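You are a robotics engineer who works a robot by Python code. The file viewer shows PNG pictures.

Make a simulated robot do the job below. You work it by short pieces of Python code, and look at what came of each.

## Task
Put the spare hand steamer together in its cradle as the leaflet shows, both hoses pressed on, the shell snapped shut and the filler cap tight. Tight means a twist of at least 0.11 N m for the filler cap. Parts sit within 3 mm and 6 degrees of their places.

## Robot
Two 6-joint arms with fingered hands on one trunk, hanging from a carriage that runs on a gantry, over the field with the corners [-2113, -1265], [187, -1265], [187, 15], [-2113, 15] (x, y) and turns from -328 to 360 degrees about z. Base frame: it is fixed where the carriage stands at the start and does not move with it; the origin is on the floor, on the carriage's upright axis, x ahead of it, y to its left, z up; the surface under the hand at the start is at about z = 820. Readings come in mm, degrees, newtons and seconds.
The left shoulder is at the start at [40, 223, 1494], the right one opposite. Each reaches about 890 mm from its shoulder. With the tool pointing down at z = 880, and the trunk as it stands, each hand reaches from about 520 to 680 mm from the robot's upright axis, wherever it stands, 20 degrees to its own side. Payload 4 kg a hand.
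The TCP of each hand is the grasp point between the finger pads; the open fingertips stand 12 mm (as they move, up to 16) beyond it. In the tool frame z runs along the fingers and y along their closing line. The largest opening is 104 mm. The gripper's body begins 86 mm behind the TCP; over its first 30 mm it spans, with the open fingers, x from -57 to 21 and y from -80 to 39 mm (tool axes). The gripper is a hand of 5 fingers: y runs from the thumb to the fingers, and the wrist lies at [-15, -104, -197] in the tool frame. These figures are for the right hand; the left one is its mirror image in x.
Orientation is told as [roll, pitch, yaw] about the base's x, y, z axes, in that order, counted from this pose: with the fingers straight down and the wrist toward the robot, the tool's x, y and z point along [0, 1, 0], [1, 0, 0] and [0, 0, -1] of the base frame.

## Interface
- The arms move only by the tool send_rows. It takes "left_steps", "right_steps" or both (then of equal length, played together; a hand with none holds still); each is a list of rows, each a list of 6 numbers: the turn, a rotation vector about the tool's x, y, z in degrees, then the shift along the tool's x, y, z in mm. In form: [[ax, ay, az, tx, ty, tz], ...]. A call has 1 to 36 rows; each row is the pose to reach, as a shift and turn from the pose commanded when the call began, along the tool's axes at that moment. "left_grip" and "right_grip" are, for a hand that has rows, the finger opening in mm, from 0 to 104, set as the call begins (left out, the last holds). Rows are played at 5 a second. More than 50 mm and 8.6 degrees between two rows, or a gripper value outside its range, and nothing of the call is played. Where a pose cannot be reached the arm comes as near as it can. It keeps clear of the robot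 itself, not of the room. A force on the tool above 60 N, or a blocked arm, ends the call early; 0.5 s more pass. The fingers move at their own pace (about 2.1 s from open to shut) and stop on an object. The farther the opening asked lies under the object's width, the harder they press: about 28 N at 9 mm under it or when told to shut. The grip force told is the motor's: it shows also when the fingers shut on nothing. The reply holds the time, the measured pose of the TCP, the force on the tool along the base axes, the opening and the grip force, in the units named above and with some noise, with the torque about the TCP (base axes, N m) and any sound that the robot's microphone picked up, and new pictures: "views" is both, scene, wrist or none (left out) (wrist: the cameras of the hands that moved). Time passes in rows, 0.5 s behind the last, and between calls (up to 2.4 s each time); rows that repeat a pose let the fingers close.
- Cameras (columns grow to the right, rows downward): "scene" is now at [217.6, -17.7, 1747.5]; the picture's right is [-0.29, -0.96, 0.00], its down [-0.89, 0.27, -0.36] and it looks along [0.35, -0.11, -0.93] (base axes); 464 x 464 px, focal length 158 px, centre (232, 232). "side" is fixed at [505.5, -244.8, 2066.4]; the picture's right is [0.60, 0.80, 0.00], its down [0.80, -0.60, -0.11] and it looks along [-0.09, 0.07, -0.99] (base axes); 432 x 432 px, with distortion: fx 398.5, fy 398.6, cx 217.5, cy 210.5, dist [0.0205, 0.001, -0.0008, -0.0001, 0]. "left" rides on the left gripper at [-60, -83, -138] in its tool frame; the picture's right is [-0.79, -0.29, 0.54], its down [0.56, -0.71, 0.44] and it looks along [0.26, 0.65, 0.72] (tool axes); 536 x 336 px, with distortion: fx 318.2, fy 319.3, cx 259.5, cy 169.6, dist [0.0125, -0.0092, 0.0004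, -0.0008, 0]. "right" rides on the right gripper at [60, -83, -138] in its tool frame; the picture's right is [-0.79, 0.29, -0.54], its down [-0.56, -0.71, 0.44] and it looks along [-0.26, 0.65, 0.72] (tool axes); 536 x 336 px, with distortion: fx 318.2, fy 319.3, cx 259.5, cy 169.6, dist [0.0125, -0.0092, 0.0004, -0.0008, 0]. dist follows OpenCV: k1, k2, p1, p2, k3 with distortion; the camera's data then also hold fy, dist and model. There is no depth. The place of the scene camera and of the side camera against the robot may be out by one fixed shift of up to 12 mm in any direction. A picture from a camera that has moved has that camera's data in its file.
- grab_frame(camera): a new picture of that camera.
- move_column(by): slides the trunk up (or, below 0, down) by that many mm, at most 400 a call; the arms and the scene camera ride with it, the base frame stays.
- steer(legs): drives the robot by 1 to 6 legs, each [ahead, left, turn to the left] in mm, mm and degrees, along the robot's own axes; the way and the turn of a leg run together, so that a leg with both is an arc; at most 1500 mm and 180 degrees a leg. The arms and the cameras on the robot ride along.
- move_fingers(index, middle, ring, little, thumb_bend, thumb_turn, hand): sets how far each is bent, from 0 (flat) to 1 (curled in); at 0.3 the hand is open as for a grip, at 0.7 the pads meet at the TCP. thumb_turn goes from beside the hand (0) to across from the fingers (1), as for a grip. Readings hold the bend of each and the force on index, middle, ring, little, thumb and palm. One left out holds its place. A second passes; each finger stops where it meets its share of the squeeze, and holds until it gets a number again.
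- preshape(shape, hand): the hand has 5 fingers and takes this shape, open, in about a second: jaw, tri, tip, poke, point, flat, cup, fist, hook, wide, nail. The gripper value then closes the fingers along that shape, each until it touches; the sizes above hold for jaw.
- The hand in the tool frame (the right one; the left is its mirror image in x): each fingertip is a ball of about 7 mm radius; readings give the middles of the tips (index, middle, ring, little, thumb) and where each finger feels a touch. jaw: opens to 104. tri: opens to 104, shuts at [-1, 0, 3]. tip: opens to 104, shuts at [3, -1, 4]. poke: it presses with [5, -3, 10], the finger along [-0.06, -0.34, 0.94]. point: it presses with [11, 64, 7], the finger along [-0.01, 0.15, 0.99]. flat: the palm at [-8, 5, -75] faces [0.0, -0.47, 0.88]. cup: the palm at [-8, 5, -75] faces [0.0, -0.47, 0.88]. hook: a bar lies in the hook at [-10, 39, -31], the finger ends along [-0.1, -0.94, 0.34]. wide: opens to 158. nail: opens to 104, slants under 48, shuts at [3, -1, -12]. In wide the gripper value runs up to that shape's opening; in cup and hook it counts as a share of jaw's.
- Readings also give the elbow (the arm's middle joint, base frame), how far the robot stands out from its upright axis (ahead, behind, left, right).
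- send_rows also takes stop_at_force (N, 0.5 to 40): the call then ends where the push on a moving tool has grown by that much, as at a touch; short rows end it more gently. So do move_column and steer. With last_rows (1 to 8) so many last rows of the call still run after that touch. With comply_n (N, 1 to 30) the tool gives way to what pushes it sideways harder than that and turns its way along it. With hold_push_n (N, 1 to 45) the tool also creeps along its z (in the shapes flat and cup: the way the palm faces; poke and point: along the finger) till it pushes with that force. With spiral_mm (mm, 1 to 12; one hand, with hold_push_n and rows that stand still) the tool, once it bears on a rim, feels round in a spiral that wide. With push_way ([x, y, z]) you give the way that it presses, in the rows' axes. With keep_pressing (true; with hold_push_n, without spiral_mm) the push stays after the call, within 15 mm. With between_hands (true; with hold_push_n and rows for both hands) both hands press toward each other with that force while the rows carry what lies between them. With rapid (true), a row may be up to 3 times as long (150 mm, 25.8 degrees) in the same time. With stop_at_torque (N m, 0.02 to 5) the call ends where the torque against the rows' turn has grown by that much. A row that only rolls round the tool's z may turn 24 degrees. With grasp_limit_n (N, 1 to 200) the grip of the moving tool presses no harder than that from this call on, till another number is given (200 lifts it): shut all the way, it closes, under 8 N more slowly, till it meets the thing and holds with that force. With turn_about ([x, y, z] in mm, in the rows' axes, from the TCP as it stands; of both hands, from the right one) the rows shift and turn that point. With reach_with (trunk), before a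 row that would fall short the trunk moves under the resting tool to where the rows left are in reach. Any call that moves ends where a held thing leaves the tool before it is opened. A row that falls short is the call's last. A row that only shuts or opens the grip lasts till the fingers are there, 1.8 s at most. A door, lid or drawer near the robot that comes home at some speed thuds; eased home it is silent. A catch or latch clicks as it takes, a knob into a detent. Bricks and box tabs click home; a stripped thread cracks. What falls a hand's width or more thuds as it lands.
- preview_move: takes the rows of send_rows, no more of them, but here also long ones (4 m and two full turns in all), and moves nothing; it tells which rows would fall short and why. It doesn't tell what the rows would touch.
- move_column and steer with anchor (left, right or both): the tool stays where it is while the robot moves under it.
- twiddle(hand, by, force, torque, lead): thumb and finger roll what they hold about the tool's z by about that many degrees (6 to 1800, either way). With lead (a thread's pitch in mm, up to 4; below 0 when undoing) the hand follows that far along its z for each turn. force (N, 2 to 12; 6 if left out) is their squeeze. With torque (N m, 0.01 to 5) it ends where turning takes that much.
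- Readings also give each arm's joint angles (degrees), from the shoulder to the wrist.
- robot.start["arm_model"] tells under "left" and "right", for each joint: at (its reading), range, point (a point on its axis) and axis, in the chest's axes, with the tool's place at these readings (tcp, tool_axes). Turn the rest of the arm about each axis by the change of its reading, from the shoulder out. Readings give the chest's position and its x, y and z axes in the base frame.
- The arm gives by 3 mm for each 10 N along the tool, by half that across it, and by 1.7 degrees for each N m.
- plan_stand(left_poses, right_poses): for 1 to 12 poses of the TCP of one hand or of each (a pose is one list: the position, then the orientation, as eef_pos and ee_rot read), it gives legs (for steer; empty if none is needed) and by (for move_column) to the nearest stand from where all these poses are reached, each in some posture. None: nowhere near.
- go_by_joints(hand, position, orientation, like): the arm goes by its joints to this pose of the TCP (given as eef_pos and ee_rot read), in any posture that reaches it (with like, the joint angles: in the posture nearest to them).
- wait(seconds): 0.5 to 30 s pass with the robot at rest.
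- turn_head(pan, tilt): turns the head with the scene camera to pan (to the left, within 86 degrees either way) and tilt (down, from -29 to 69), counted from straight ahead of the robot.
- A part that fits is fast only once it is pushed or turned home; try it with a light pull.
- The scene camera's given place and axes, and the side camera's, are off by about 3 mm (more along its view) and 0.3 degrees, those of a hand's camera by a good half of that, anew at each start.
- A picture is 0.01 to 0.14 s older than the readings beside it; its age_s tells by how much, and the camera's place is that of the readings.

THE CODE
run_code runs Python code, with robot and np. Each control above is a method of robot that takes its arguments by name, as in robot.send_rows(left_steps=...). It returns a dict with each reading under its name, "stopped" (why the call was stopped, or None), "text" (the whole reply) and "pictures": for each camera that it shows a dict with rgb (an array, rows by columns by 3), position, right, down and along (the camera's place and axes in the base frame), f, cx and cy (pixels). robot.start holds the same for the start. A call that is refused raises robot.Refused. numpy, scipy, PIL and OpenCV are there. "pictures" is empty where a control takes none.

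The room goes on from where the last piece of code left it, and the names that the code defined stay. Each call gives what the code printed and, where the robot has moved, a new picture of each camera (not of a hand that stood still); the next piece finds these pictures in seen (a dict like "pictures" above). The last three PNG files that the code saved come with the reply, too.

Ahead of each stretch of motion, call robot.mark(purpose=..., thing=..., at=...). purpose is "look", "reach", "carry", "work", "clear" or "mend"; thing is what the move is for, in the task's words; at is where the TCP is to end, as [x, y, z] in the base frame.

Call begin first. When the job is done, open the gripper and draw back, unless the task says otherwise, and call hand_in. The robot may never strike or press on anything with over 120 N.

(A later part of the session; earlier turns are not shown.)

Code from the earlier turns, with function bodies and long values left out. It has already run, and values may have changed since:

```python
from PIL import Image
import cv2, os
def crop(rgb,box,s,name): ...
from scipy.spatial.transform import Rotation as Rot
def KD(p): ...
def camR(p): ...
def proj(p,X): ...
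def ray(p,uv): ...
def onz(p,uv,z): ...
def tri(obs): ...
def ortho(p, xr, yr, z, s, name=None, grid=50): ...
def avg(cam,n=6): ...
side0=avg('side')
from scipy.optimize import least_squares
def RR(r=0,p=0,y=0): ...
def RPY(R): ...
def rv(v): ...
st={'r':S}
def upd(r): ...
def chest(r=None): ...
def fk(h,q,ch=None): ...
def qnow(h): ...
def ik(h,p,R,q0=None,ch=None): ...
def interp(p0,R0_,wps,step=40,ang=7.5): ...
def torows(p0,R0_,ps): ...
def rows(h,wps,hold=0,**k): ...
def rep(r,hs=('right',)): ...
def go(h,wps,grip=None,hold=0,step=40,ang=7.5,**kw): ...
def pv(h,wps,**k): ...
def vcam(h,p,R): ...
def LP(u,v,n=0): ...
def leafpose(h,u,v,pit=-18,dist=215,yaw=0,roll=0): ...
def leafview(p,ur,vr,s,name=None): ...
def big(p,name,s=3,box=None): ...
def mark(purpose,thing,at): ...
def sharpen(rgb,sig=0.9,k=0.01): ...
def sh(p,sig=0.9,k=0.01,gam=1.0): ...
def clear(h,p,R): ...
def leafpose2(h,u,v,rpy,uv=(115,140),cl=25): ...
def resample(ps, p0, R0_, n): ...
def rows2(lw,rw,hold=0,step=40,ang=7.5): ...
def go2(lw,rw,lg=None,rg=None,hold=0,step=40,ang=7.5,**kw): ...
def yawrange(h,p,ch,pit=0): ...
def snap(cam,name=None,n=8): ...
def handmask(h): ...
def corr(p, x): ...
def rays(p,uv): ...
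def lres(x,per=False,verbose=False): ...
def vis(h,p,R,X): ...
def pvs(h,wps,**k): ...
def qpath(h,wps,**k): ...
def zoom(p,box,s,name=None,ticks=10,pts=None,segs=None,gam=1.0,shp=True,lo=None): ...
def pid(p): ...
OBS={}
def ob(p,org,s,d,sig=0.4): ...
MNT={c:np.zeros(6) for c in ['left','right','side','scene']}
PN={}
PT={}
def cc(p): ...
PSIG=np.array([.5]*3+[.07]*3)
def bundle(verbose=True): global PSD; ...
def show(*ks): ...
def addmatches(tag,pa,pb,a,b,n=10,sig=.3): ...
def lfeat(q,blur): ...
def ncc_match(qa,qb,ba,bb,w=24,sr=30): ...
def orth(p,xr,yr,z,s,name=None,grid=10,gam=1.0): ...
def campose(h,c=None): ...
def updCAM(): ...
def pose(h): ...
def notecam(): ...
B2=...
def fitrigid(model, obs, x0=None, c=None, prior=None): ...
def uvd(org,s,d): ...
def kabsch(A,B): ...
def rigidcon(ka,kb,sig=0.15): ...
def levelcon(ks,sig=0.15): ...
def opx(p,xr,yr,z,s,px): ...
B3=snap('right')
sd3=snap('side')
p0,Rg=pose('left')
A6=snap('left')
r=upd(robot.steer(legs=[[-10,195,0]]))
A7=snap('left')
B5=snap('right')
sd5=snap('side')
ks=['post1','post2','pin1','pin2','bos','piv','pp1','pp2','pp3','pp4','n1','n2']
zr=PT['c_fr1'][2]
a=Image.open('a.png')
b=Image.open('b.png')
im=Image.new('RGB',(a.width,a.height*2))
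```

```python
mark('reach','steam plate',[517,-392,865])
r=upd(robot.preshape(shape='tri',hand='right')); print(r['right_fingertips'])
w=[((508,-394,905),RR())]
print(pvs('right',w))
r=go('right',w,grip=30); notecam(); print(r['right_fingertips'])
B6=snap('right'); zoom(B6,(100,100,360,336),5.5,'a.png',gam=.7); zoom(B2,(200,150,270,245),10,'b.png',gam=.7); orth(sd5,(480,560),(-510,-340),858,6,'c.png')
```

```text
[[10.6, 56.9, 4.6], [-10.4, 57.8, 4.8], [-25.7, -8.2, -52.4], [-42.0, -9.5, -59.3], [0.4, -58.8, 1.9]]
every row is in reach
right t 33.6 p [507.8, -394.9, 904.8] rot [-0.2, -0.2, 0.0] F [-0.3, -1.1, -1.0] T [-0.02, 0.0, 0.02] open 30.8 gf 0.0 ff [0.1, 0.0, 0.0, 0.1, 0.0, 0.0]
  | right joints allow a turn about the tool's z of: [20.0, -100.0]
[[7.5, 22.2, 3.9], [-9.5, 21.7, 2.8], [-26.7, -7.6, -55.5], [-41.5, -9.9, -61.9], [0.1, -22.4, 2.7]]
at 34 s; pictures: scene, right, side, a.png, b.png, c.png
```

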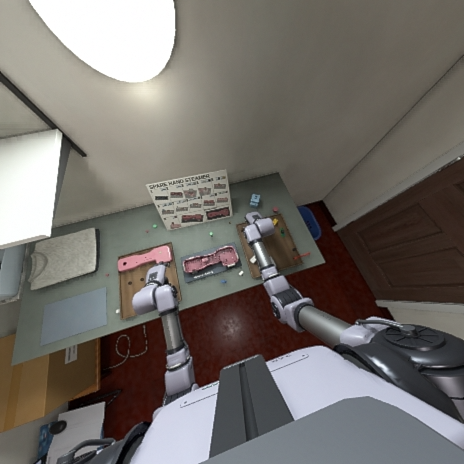

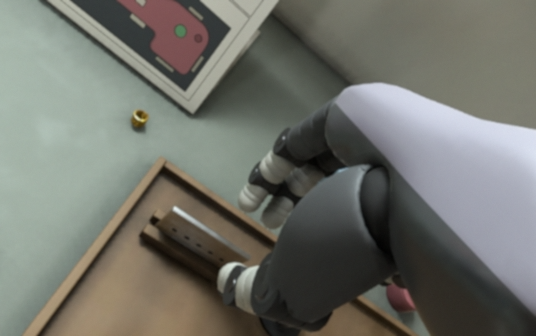

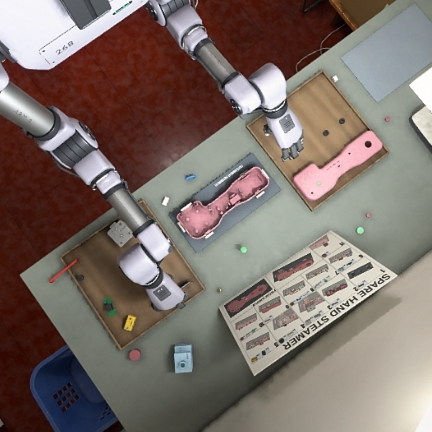

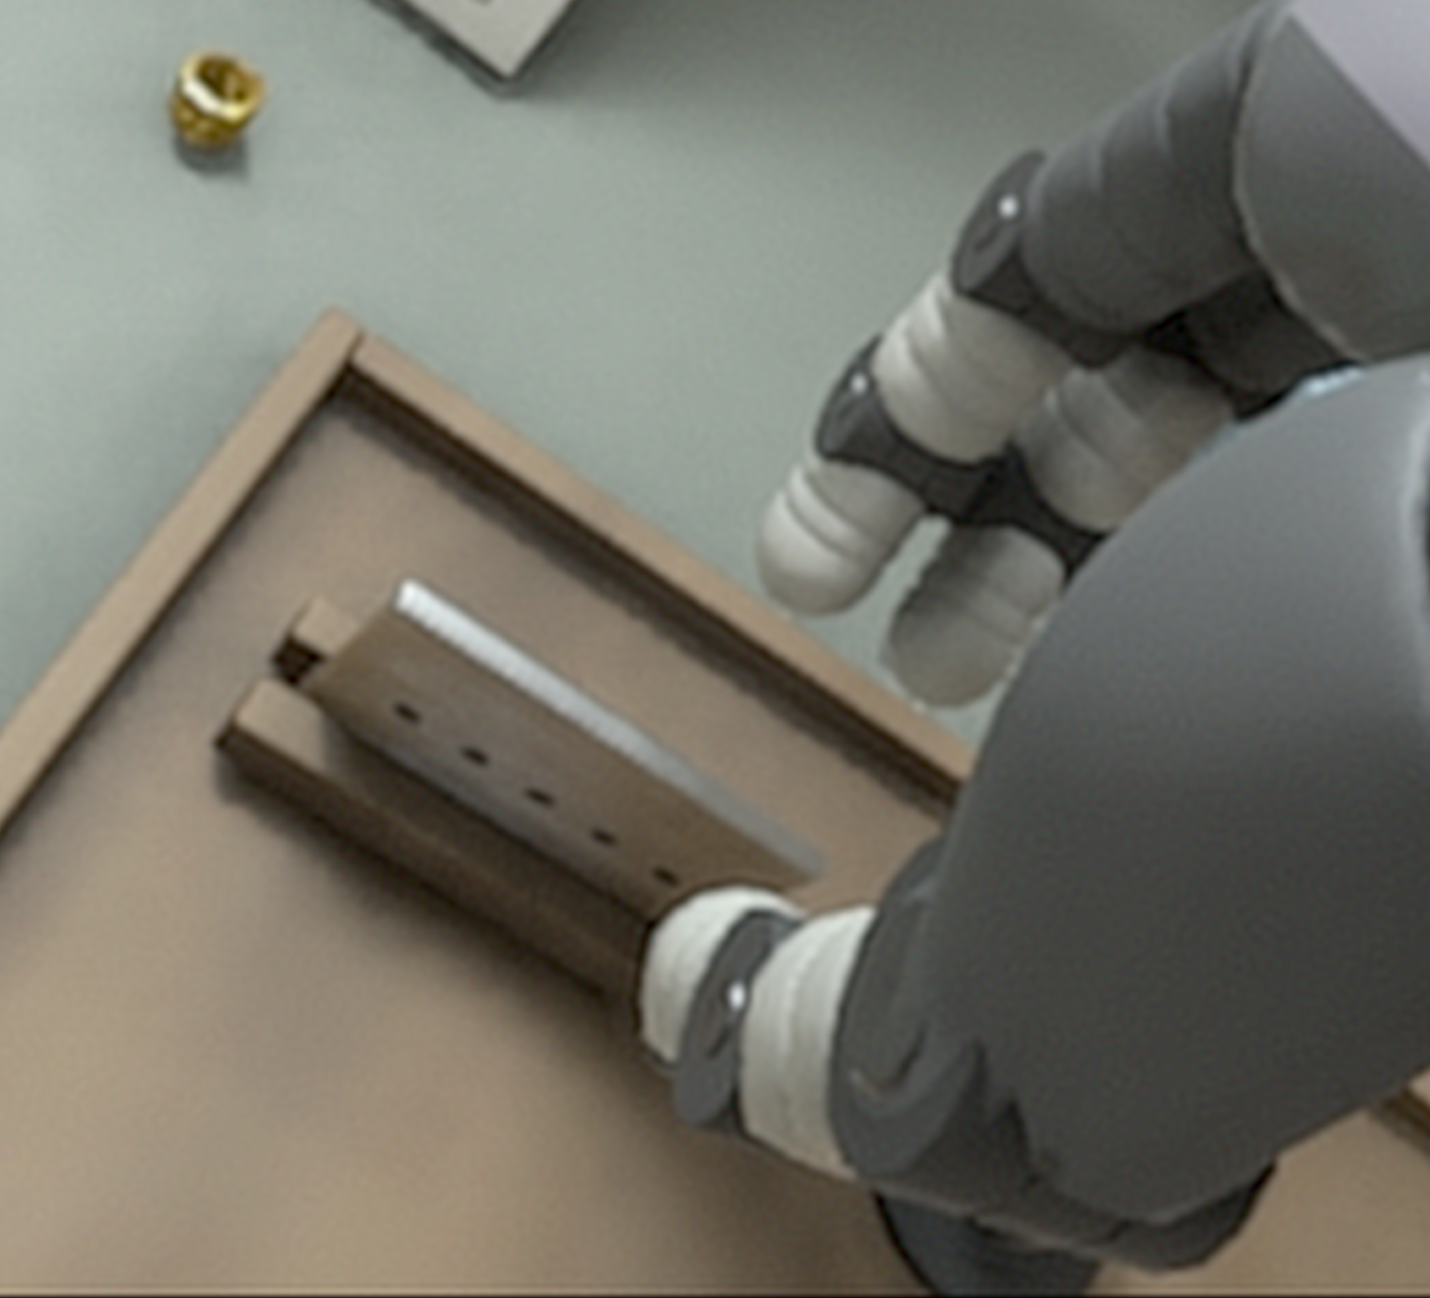

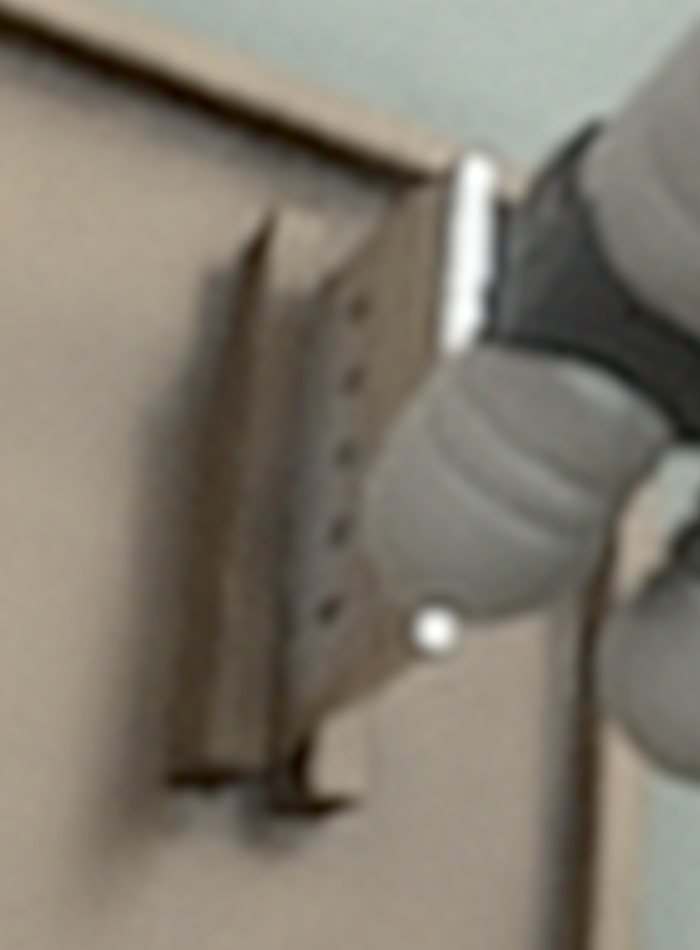

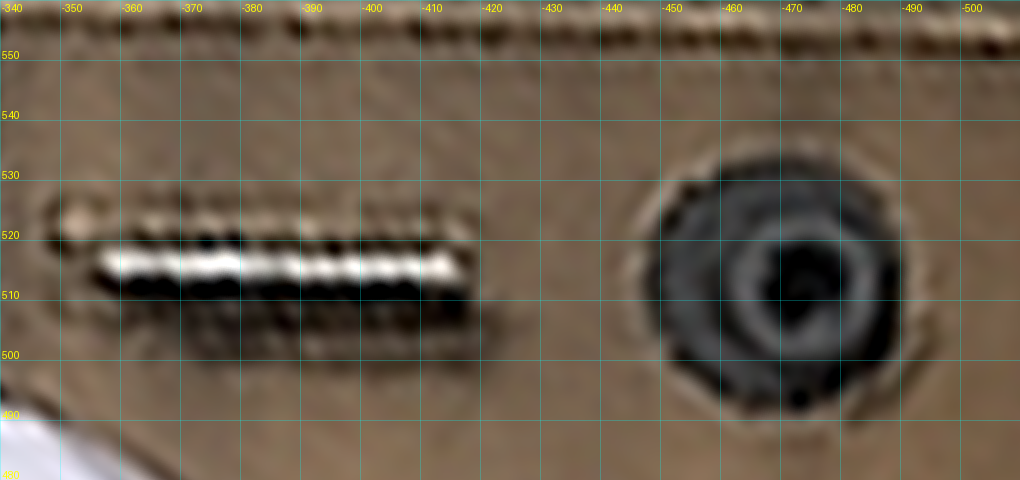

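```python
ob(B6,(100,100),5.5,dict(pl_h1=(406,712),pl_h2=(474,755),pl_h3=(540,796),pl_h4=(603,836),pl_h5=(665,876),pl_tL=(403,588),pl_tR=(821,869),spr=(217,78),trc=(336,310)))
ob(B2,(200,150),10,dict(pl_h1=(357,312),pl_h2=(352,380),pl_h3=(346,455),pl_h4=(338,530),pl_h5=(329,610),pl_tL=(477,155),pl_tR=(433,645)),0.5)
c2=cc(sd5)
for k,px in dict(pl_tL=(98,263),pl_tR=(460,268)).items(): OBS[(pid(sd5),k)]=(opx(c2,(480,560),(-510,-340),858,6,px),0.5)
levelcon(['pl_tL','pl_tR']);levelcon(['pl_h%d'%i for i in range(1,6)])
bundle(); show('pl_')
print(onz(cc(B6),np.array([100,100])+np.array([300,690])/5.5,835))
```

```text
left [ 0.8   0.28  1.17 -0.07  0.02 -0.14] +- [0.8  0.84 0.86 0.11 0.09 0.07]
right [ 1.1  -1.38  0.12 -0.25  0.07 -0.22] +- [0.83 0.78 0.81 0.09 0.08 0.08]
side [ 1.65 -6.86  0.33 -0.13 -0.02 -0.04] +- [3.21 2.91 1.71 0.14 0.15 0.07]
 pic 8 side [ 0.  0.  0. -0.  0.  0.] [('s_pin2', [0.5, -1.2])]
pl_h1 [ 515.5 -366.8  849.2] [0.6 0.6 1.7]
pl_h2 [ 515.2 -376.4  849.2] [0.6 0.6 1.7]
pl_h3 [ 515.1 -385.9  849.2] [0.6 0.6 1.7]
pl_h4 [ 514.8 -395.3  849.2] [0.6 0.6 1.7]
pl_h5 [ 514.5 -404.8  849.2] [0.6 0.6 1.7]
pl_tL [ 518.  -356.3  869.9] [0.6 0.6 1.7]
pl_tR [ 515.9 -415.3  869.8] [0.6 0.6 1.7]
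[ 517.48 -356.24  835.  ]
at 34 s; pictures: none, as the robot has not moved
```

```python
def grip(h,g,**kw):
    r=upd(robot.send_rows(**{h+'_steps':[[0]*6],h+'_grip':float(g)},**kw)); rep(r,(h,)); print('  tips',r[h+'_fingertips']); return r
def rel(h,*ds,**kw):
    p0,R=pose(h); return go(h,[(p0+np.array(d[:3],float),(rv(d[3:6])@R if len(d)>=6 else R)) for d in ds],**kw)
r=go('right',[((516.5,-386.5,880),RR(0,0,-1.7)),((517,-386,864.5),RR(0,0,-1.7))],step=20,grip=22)
mark('work','steam plate',[517,-386,864.5])
grip('right',0,grasp_limit_n=16)
B7=snap('right')
mark('carry','steam plate',[339.7,-231,880])
r=rel('right',(0,0,20),(0,0,55),step=20)
B8=snap('right')
a=zoom(B7,(130,150,330,336),4,gam=.7);b=zoom(B8,(130,150,330,336),4,gam=.7)
def side_by(ims,name):
    im=Image.new('RGB',(sum(i.width for i in ims),max(i.height for i in ims)));x=0
    for i in ims: im.paste(i,(x,0));x+=i.width
    im.save(name)
side_by([a,b],'a.png')
```

```text
right t 34.7 p [519.3, -384.9, 863.7] rot [-0.2, 0.3, -1.7] F [1.3, 0.7, 0.7] T [-0.01, -0.02, 0.02] open 24.0 gf 4.1 ff [0.0, 0.1, 0.0, 0.0, 0.0, 0.0]
  | right joints allow a turn about the tool's z of: [30.0, -80.0]
right t 36.4 p [518.2, -385.5, 862.9] rot [-0.2, 0.2, -1.7] F [-0.7, 0.4, 0.2] T [0.0, 0.0, 0.05] open 0.0 gf 16.1 ff [7.6, 8.1, 0.1, 0.1, 15.3, 0.1]
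  | right joints allow a turn about the tool's z of: [30.0, -80.0]
  tips [[5.7, 6.7, 3.2], [-9.6, 6.3, 4.2], [-26.3, -6.9, -60.7], [-42.8, -10.1, -66.3], [0.1, -7.2, 3.4]]
right t 37.5 p [518.6, -385.0, 917.2] rot [-0.2, 0.2, -1.7] F [0.2, -0.1, -0.6] T [0.0, 0.01, -0.01] open 0.0 gf 15.8 ff [8.0, 7.5, 0.0, 0.0, 15.4, 0.0]
  | right joints allow a turn about the tool's z of: [10.0, -100.0]
at 37 s; pictures: scene, right, side, a.png
```

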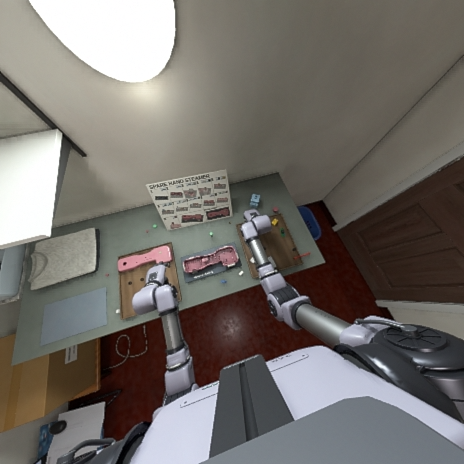

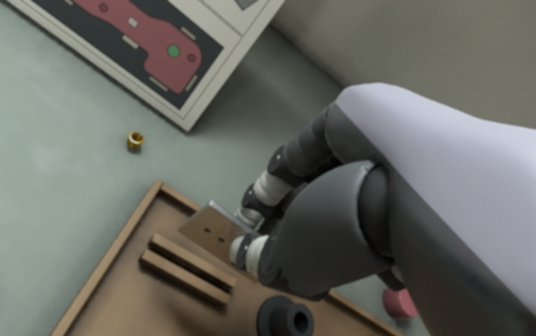

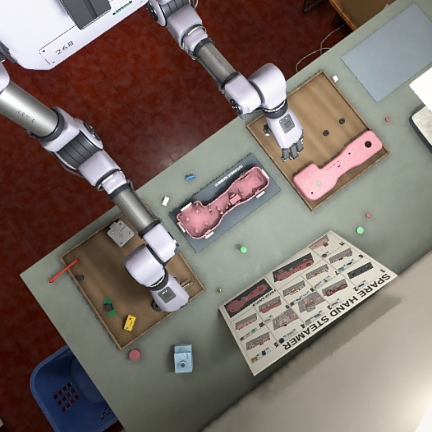

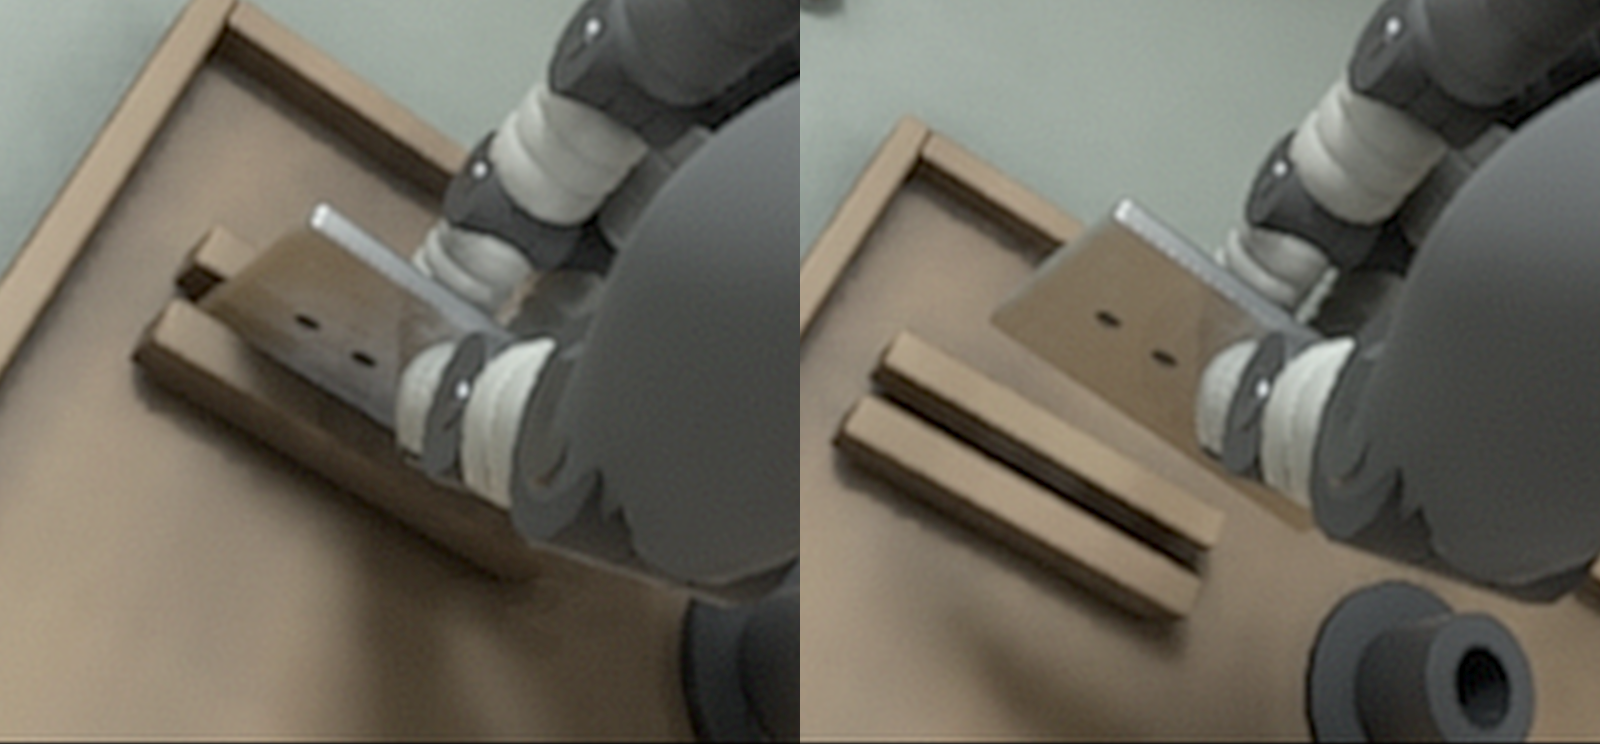

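```python
def hpose(p):
    # TCP pose belonging to a hand picture (consistent with the corrected camera)
    h=p['cam']; c=cc(p); n=corr(vcam(h,np.zeros(3),np.eye(3)),MNT[h])
    R=camR(c).T@camR(n); return c['position']-R@n['position'],R
def toolcam(p):
    q=corr(vcam(p['cam'],np.zeros(3),np.eye(3)),MNT[p['cam']]); q['rgb']=p['rgb']; q['cam']=p['cam']; return q
def fitpose(model,obs,R,t,sig=(5,5,5,5,5,5),lines=None,quiet=False):
    # X=rv(x[3:])@R@m+t+x[:3]; obs: [(cam,{name:uv})]; lines: [(cam,A,B,[uv..])]
    def f(x):
        Rx=rv(x[3:])@R; out=[]
        for p,d in obs:
            ks=list(d); out.append((proj(p,np.array([model[k] for k in ks],float)@Rx.T+t+x[:3])-np.array([d[k] for k in ks])).ravel()/0.4)
        for p,A,B,uvs in (lines or []):
            a,b=proj(p,np.array([A,B],float)@Rx.T+t+x[:3]); n=np.array([a[1]-b[1],b[0]-a[0]]);n/=np.linalg.norm(n); out.append((np.array(uvs)-a)@n/0.4)
        out.append(x/np.array(sig)); return np.concatenate(out)
    s=least_squares(f,np.zeros(6),loss='soft_l1',f_scale=2); sd_=np.sqrt(np.diag(np.linalg.inv(s.jac.T@s.jac)))
    if not quiet: print('fit',s.x,'+-',sd_,'res px',(s.fun[:-6]*.4).round(1))
    return rv(s.x[3:])@R,t+s.x[:3]
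def box(x0,x1,y0,y1,z0,z1):
    q=lambda z:[[x0,y0,z],[x1,y0,z],[x1,y1,z],[x0,y1,z],[x0,y0,z]]
    return [q(z0),q(z1)]+[[[x,y,z0],[x,y,z1]] for x in (x0,x1) for y in (y0,y1)]
def circ(c,r,n=24): return [[c[0]+r*np.cos(a),c[1]+r*np.sin(a),c[2]] for a in np.linspace(0,2*np.pi,n+1)]
def place(segs,R,t,col=(255,0,0)): return [(np.array(s,float)@R.T+t,col) for s in segs]
pB7,RB7=hpose(B7); print(pB7,RPY(RB7),hpose(B8)[0])
for H in (38,40,42):
    Mp=dict(tn=(-2,30,H/2),tf=(2,30,H/2),bl=(-2,30,-H/2),h1=(-2,19,0),h2=(-2,9.5,0))
    d=uvd((130,150),4,dict(tn=(313,215),tf=(324,200),bl=(191,322),h1=(308,319),h2=(363,358)))
    ln=[(toolcam(B8),(-2,30,-H/2),(-2,-30,-H/2),[np.array([130,150])+np.array(v)/4 for v in [(380,446),(500,529)]]),(toolcam(B8),(2,30,H/2),(2,-30,H/2),[np.array([130,150])+np.array(v)/4 for v in [(420,268),(500,328)]])]
    Rp,tp=fitpose(Mp,[(toolcam(B8),d)],RB7.T@rv([0,0,-1.7]),RB7.T@(np.array([517,-385.8,869.9-H/2])-pB7),sig=(1.5,1.5,1,3,3,3),lines=ln)
    print(H,tp,Rp@[0,0,-H/2]+tp)
    if H==40: PLH=(Rp,tp)
zoom(toolcam(B8),(130,150,330,336),5,'a.png',gam=.7,segs=place(box(-2,2,-30,30,-20,20),*PLH))
for b in [(-25,10,0),(-60,10,0),(-25,10,10),(-25,10,20)]:
    ch=(np.array([b[0],b[1],1494.]),rv([0,0,b[2]])); print(b,[ik('right',np.array(p),RR(),ch=ch)[0].round() for p in [(340,-231,900),(270,-445,850),(385,-231,880)]])
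```

```text
[ 516.48 -385.73  863.81] [-0.05  0.1  -1.76] [ 517.71 -383.59  917.25]
fit [-0.83 -1.05  2.16  2.38  0.86  2.88] +- [0.34 0.68 1.26 0.58 0.5  0.46] res px [-0.7  1.5 -0.1 -0.6 -0.4 -0.7  0.7  0.2  0.8  0.  -0.4 -0.1  0.   0.4]
38 [-0.87 -0.51 15.07] [-0.55 -1.25 34.05]
fit [-1.03 -0.73  1.88  0.79  0.28  3.19] +- [0.33 0.63 1.18 0.53 0.47 0.44] res px [-0.8  1.6 -0.1 -0.6 -0.4 -0.7  0.6  0.2  0.6  0.  -0.4 -0.1  0.1  0.5]
40 [-1.07 -0.18 15.79] [-0.94 -0.42 35.79]
fit [-1.22 -0.42  1.58 -0.63 -0.24  3.44] +- [0.31 0.59 1.1  0.49 0.44 0.42] res px [-0.8  1.7  0.  -0.6 -0.3 -0.7  0.5  0.3  0.4  0.1 -0.4 -0.1  0.1  0.5]
42 [-1.26  0.13 16.49] [-1.34  0.4  37.48]
(-25, 10, 0) [array([-19.,  -6., 103.,  -4., -47.,  -2.]), array([-27.,  29.,  90.,  30., -25.,  -0.]), array([-11.,  -5.,  93.,  -4., -45.,  -0.])]
(-60, 10, 0) [array([-13.,  -5.,  99.,  -4., -48.,  -1.]), array([-21.,  28.,  87.,  31., -29.,  -3.]), array([ -5.,  -4.,  87.,  -5., -45.,   0.])]
(-25, 10, 10) [array([-27.,   3., 106.,  -7., -43.,  15.]), array([-40.,  34.,  87.,  12., -12.,  29.]), array([-19.,   3.,  97.,  -6., -42.,  15.])]
(-25, 10, 20) [array([-36.,  10., 108., -14., -39.,  37.]), array([-50.,  38.,  79., -38.,  -5.,  92.]), array([-28.,  11., 100., -11., -38.,  35.])]
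at 37 s; pictures: a.png
```

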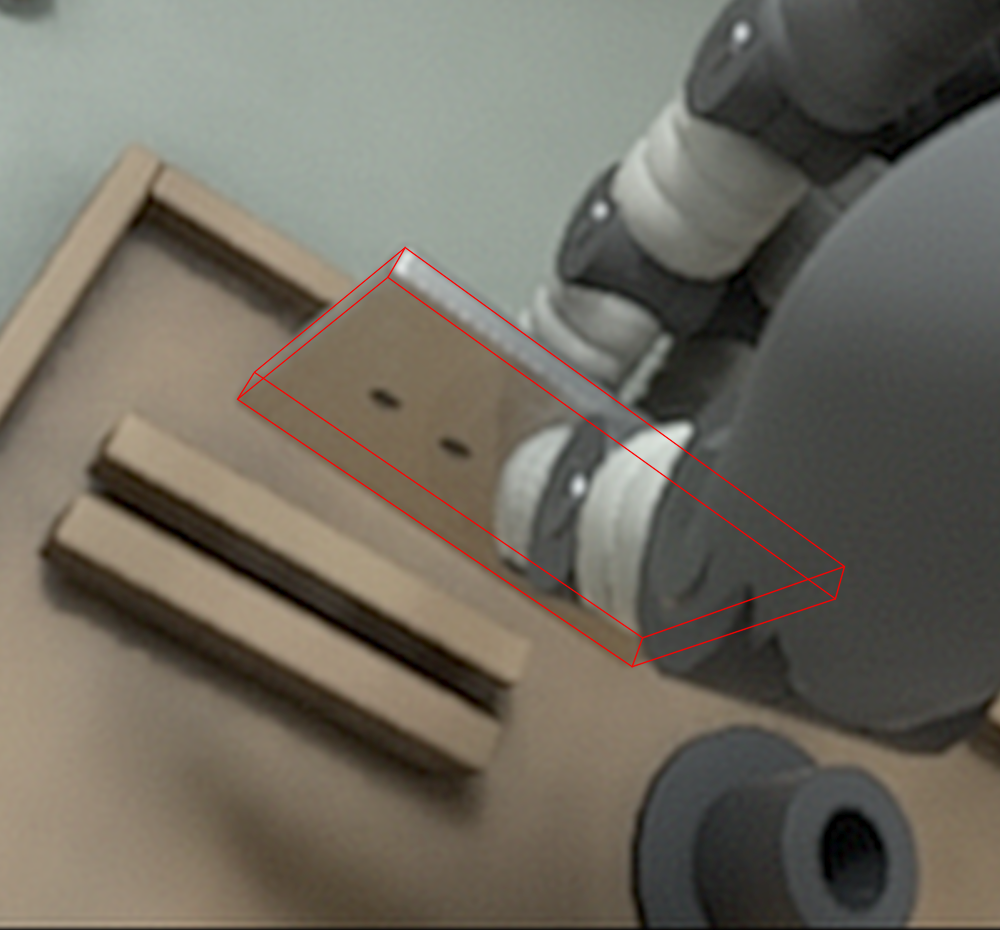

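```python
def ang(p,org,s,a,b,z):
    A=onz(cc(p),np.array(org)+np.array(a)/s,z);B=onz(cc(p),np.array(org)+np.array(b)/s,z); d=A-B; return A.round(1),B.round(1),round(-np.degrees(np.arctan2(d[0],d[1])),2)
print('B6 top',ang(B6,(100,100),5.5,(409,579),(826,860),870))
print('B6 stand',ang(B6,(100,100),5.5,(272,679),(640,912),840))
print('B8 stand',ang(B8,(130,150),4,(67,395),(402,579),840),ang(B8,(130,150),4,(85,362),(413,547),840))
print('B7 stand',ang(B7,(130,150),4,(178,300),(390,432),840),'top',ang(B7,(130,150),4,(324,204),(480,316),870))
print('B8 top',ang(B8,(130,150),4,(324,200),(500,328),923),'bottom',ang(B8,(130,150),4,(191,322),(500,529),882))
orth(B8,(490,545),(-425,-345),923,12,'a.png',grid=5,gam=.6); orth(B7,(490,545),(-425,-345),870,12,'b.png',grid=5,gam=.6)
side_by([Image.open('a.png'),Image.open('b.png')],'a.png'); os.remove('b.png')
```

```text
B6 top (array([ 519.3, -356.4,  870. ]), array([ 517. , -415.4,  870. ]), np.float64(-2.28))
B6 stand (array([ 514.7, -352.2,  840. ]), array([ 512.9, -406.9,  840. ]), np.float64(-1.87))
B8 stand (array([ 514.6, -349.8,  840. ]), array([ 513.3, -418.4,  840. ]), np.float64(-1.11)) (array([ 520.9, -349.8,  840. ]), array([ 519.3, -418.5,  840. ]), np.float64(-1.31))
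B7 stand (array([ 512.7, -351.8,  840. ]), array([ 511.1, -387.6,  840. ]), np.float64(-2.6)) top (array([ 519.1, -357.1,  870. ]), array([ 517.1, -381.9,  870. ]), np.float64(-4.8))
B8 top (array([ 521.2, -354.9,  923. ]), array([ 518.6, -383.2,  923. ]), np.float64(-5.23)) bottom (array([ 517.3, -354.8,  882. ]), array([ 512.5, -412.8,  882. ]), np.float64(-4.77))
at 37 s; pictures: a.png
```

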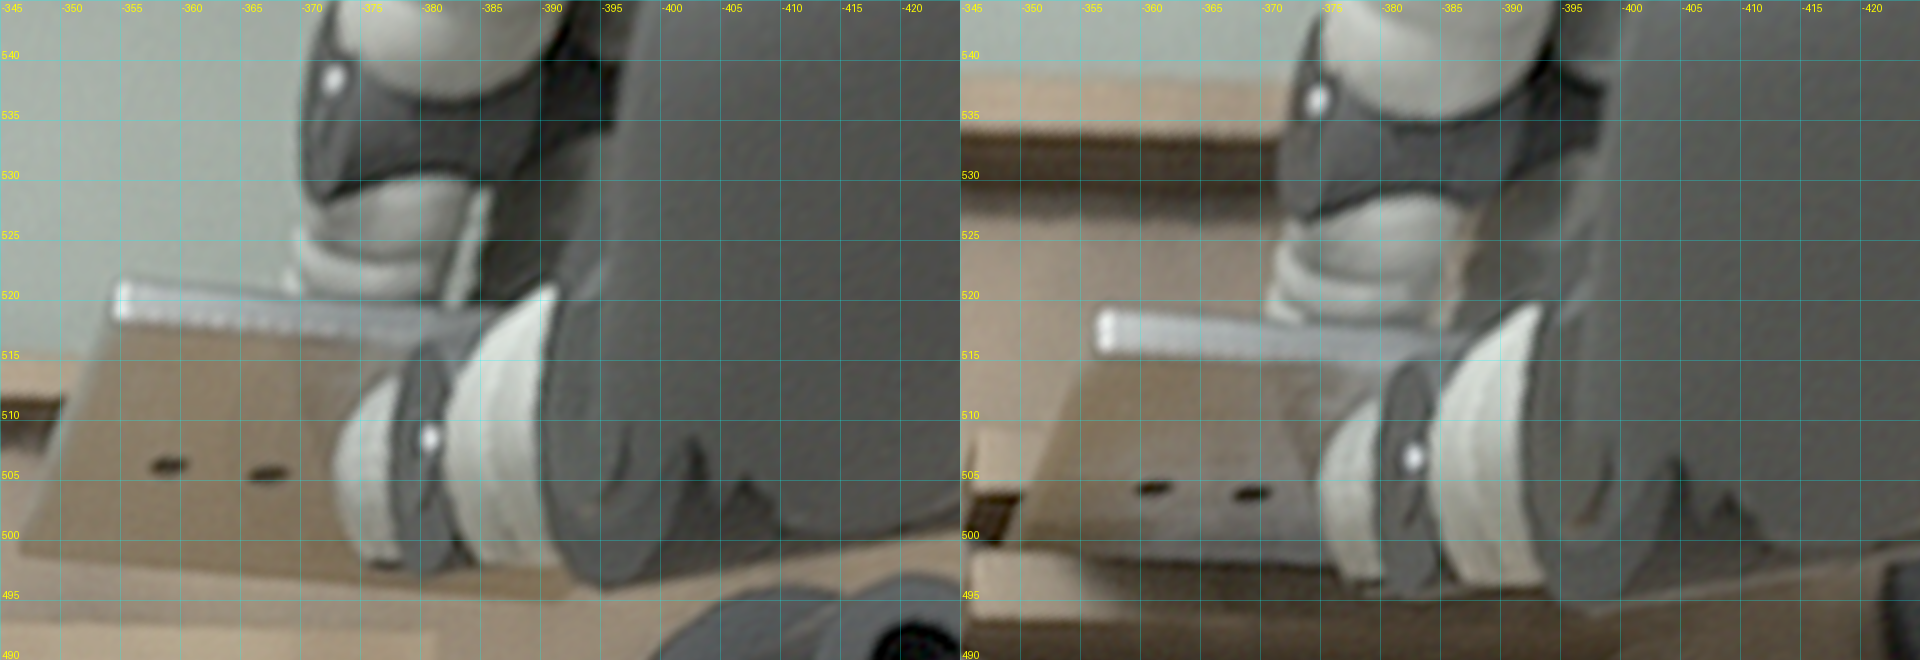

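```python
def target(held,Robj,tobj):
    Rh,th=held; R=Robj@Rh.T; return np.array(tobj,float)-R@th,R
def slide(dx,dy,dh=0,**kw):
    h=np.radians(st['r']['robot x, y, heading'][2]); a=dx*np.cos(h)+dy*np.sin(h); l=-dx*np.sin(h)+dy*np.cos(h)
    r=upd(robot.steer(legs=[[float(a),float(l),float(dh)]],**kw)); rep(r,('right','left')); print(r['robot x, y, heading'],r['chest position']); return r
pt,Rt=target(PLH,np.eye(3),[339.7,-231,914]); print(pt,RPY(Rt))
c=chest()[0]; d=np.array([-60-c[0],9-c[1],0]); print(d)
r=go('right',[(pt-d+[0,0,0],Rt)])
r=slide(d[0],d[1]); notecam()
B9=snap('right')
def held_now(p,held):
    t,R=hpose(p); return R@held[0],t+R@held[1]
Rn,tn=held_now(B9,PLH); print(tn,Rot.from_matrix(Rn).as_rotvec(degrees=True))
cpts={k[2:]:PT[k] for k in PT if k.startswith('c_')}
zoom(cc(B9),(60,100,330,336),5.5,'a.png',gam=.8,pts=cpts,segs=place(box(-1.7,1.7,-30,30,-20,20),Rn,tn))
```

```text
[ 339.63 -229.84  929.79] [-0.35 -0.68  3.13]
[-36.3 180.7   0. ]
right t 38.9 p [375.9, -412.7, 932.2] rot [-0.4, -0.6, 3.2] F [0.5, 0.1, -0.3] T [-0.01, -0.01, 0.02] open 0.0 gf 16.2 ff [8.0, 7.4, 0.0, 0.0, 15.4, 0.1]
  | right joints allow a turn about the tool's z of: [10.0, -120.0]
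right t 40.7 p [341.2, -232.5, 931.3] rot [-0.3, -0.5, 3.2] F [-0.1, 0.4, -0.4] T [0.02, 0.02, 0.01] open 0.0 gf 15.5 ff [7.9, 7.4, 0.0, 0.0, 15.4, 0.0]
left t 40.7 p [318.4, 260.8, 954.4] rot [-0.2, -0.2, 0.2] F [0.3, 0.2, 1.4] T [-0.04, 0.03, -0.01] open 69.8 gf 0.1 ff [0.1, 0.0, 0.0, 0.1, 0.0, 0.0]
[-59.8, 5.9, -0.3] [-60.7, 7.3, 1493.9]
[ 340.76 -233.44  914.88] [0.01 0.12 0.08]
at 41 s; pictures: scene, right, left, side, a.png
```

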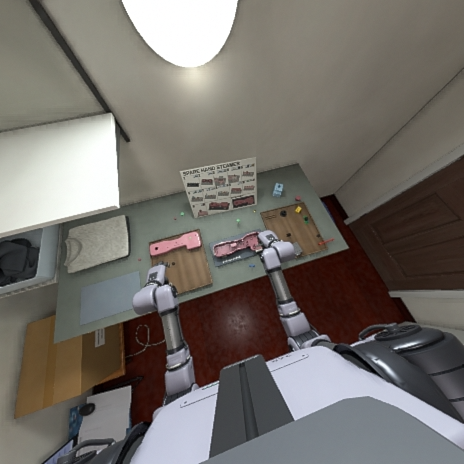

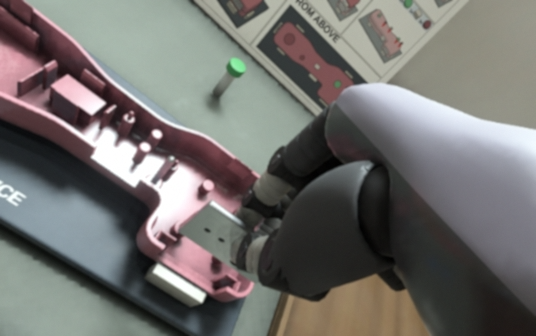

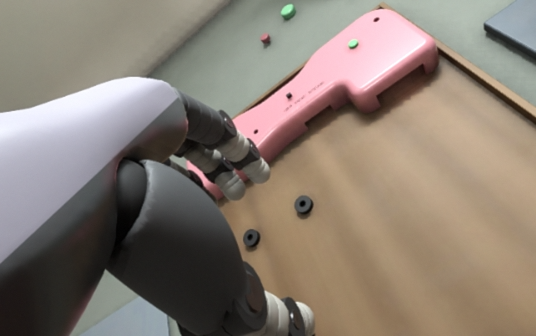

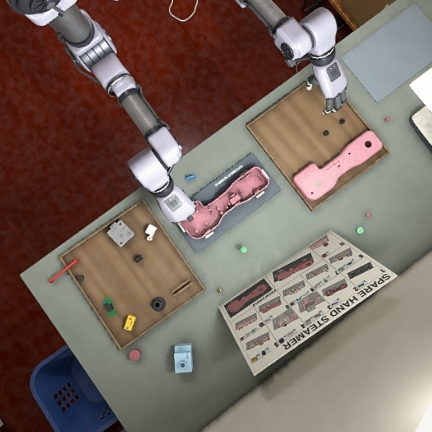

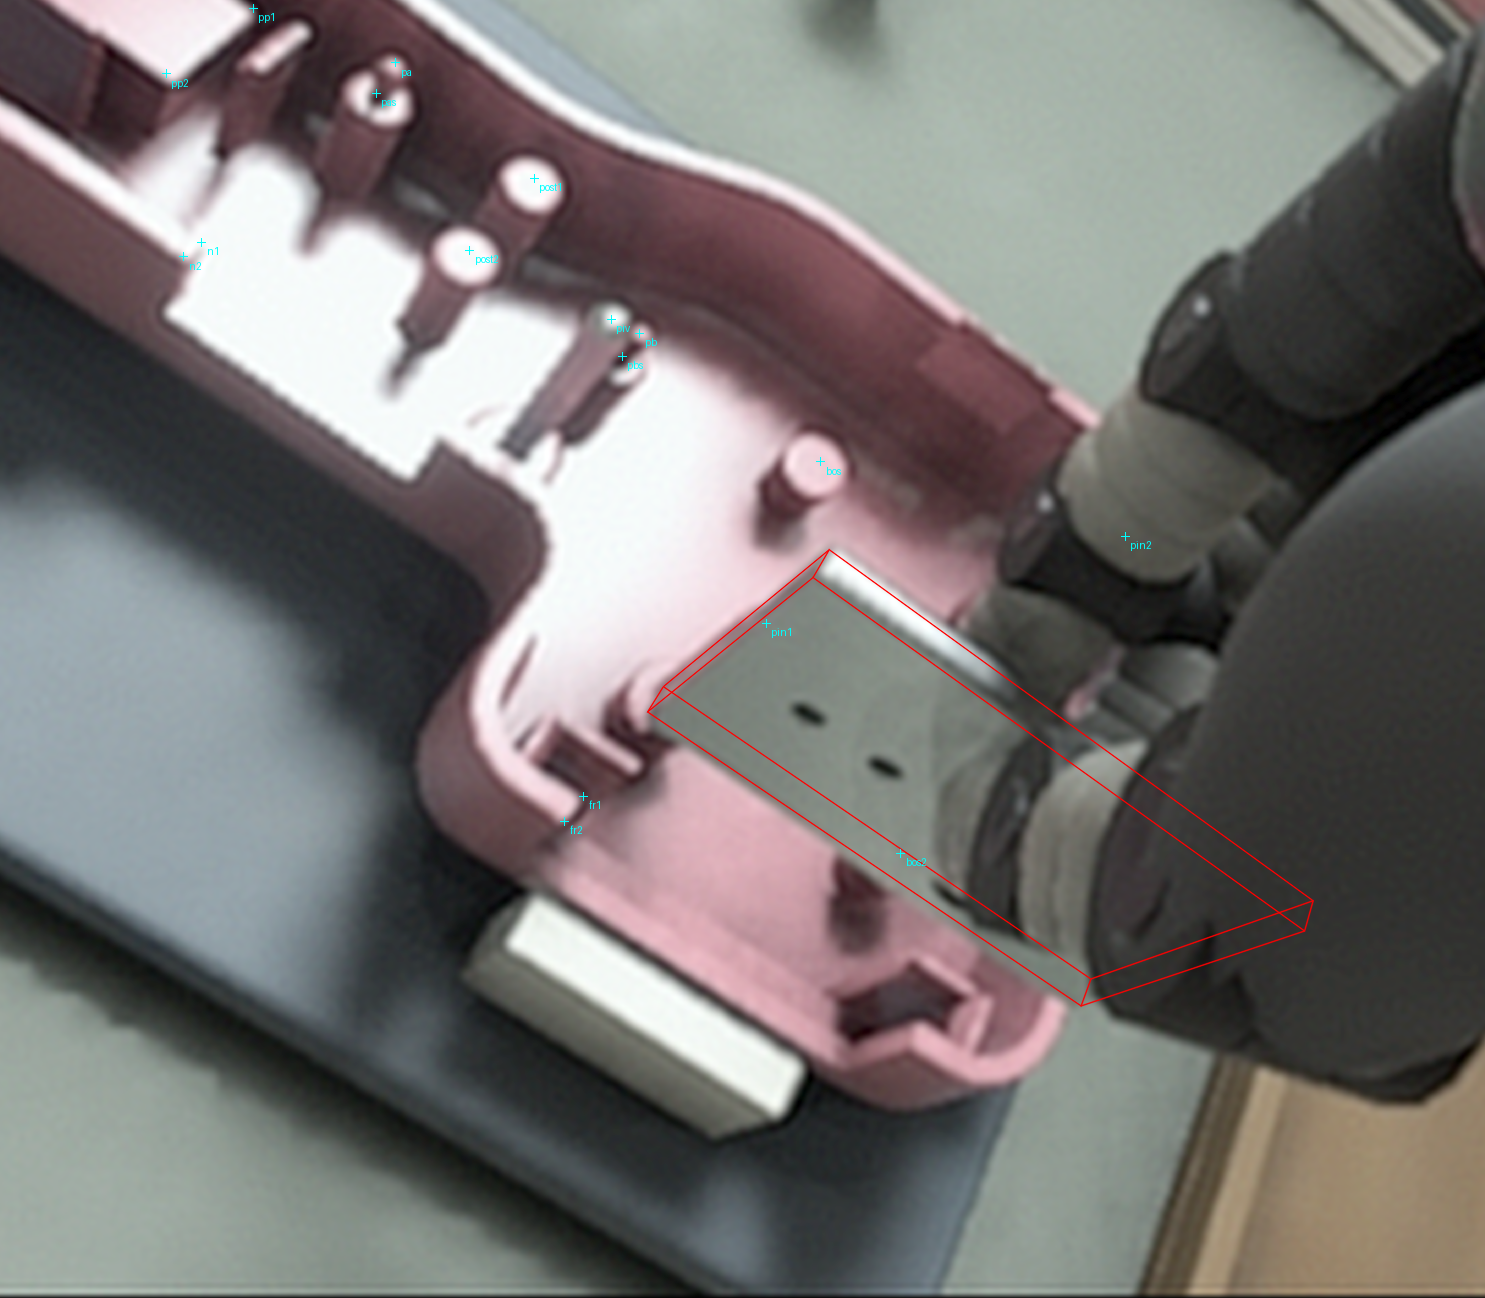

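```python
ob(B9,(60,100),5.5,dict(c_post1=(531,184),c_post2=(466,256),c_piv=(609,322),c_bos=(816,466),c_pas=(378,99),c_pp2=(170,81),c_n2=(186,258),c_fr1=(584,800),c_fr2=(566,823)))
def locate(p):
    # refine one picture's pose on the known points
    i=pid(p); ks=[k for (j,k) in OBS if j==i and k in PT]
    X=np.array([PT[k] for k in ks]);U=np.array([OBS[(i,k)][0] for k in ks])
    s=least_squares(lambda x:np.r_[((proj(corr(p,MNT[p['cam']]+x),X)-U)/.45).ravel(),x/PSIG],np.zeros(6),loss='soft_l1',f_scale=2)
    PN[i]=s.x; print('located',s.x,'rms',np.sqrt(np.mean((s.fun[:-6]*.45)**2)).round(2))
locate(B9)
Rn,tn=held_now(B9,PLH); print(tn)
r=rel('right',(339.7-tn[0],-231-tn[1],896-tn[2]),step=10)
B10=snap('right'); Rn,tn=held_now(B10,PLH); print(tn,Rot.from_matrix(Rn).as_rotvec(degrees=True))
zoom(cc(B10),(60,100,330,336),5.5,'a.png',gam=.8,pts=cpts,segs=place(box(-1.7,1.7,-30,30,-24.5,-20),Rn,tn)[:1])
```

```text
located [ 0.2  -0.3  -0.66  0.05  0.01  0.02] rms 0.4
[ 340.72 -233.2   915.65]
right t 41.6 p [341.2, -228.6, 912.6] rot [-0.3, -0.5, 3.2] F [0.3, -0.2, -1.3] T [0.03, 0.03, 0.0] open 0.0 gf 15.9 ff [8.1, 7.3, 0.1, 0.0, 15.4, 0.0]
  | right joints allow a turn about the tool's z of: [20.0, -130.0]
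[ 339.51 -230.51  898.58] [-0.06  0.1   0.09]
at 42 s; pictures: scene, right, side, a.png
```

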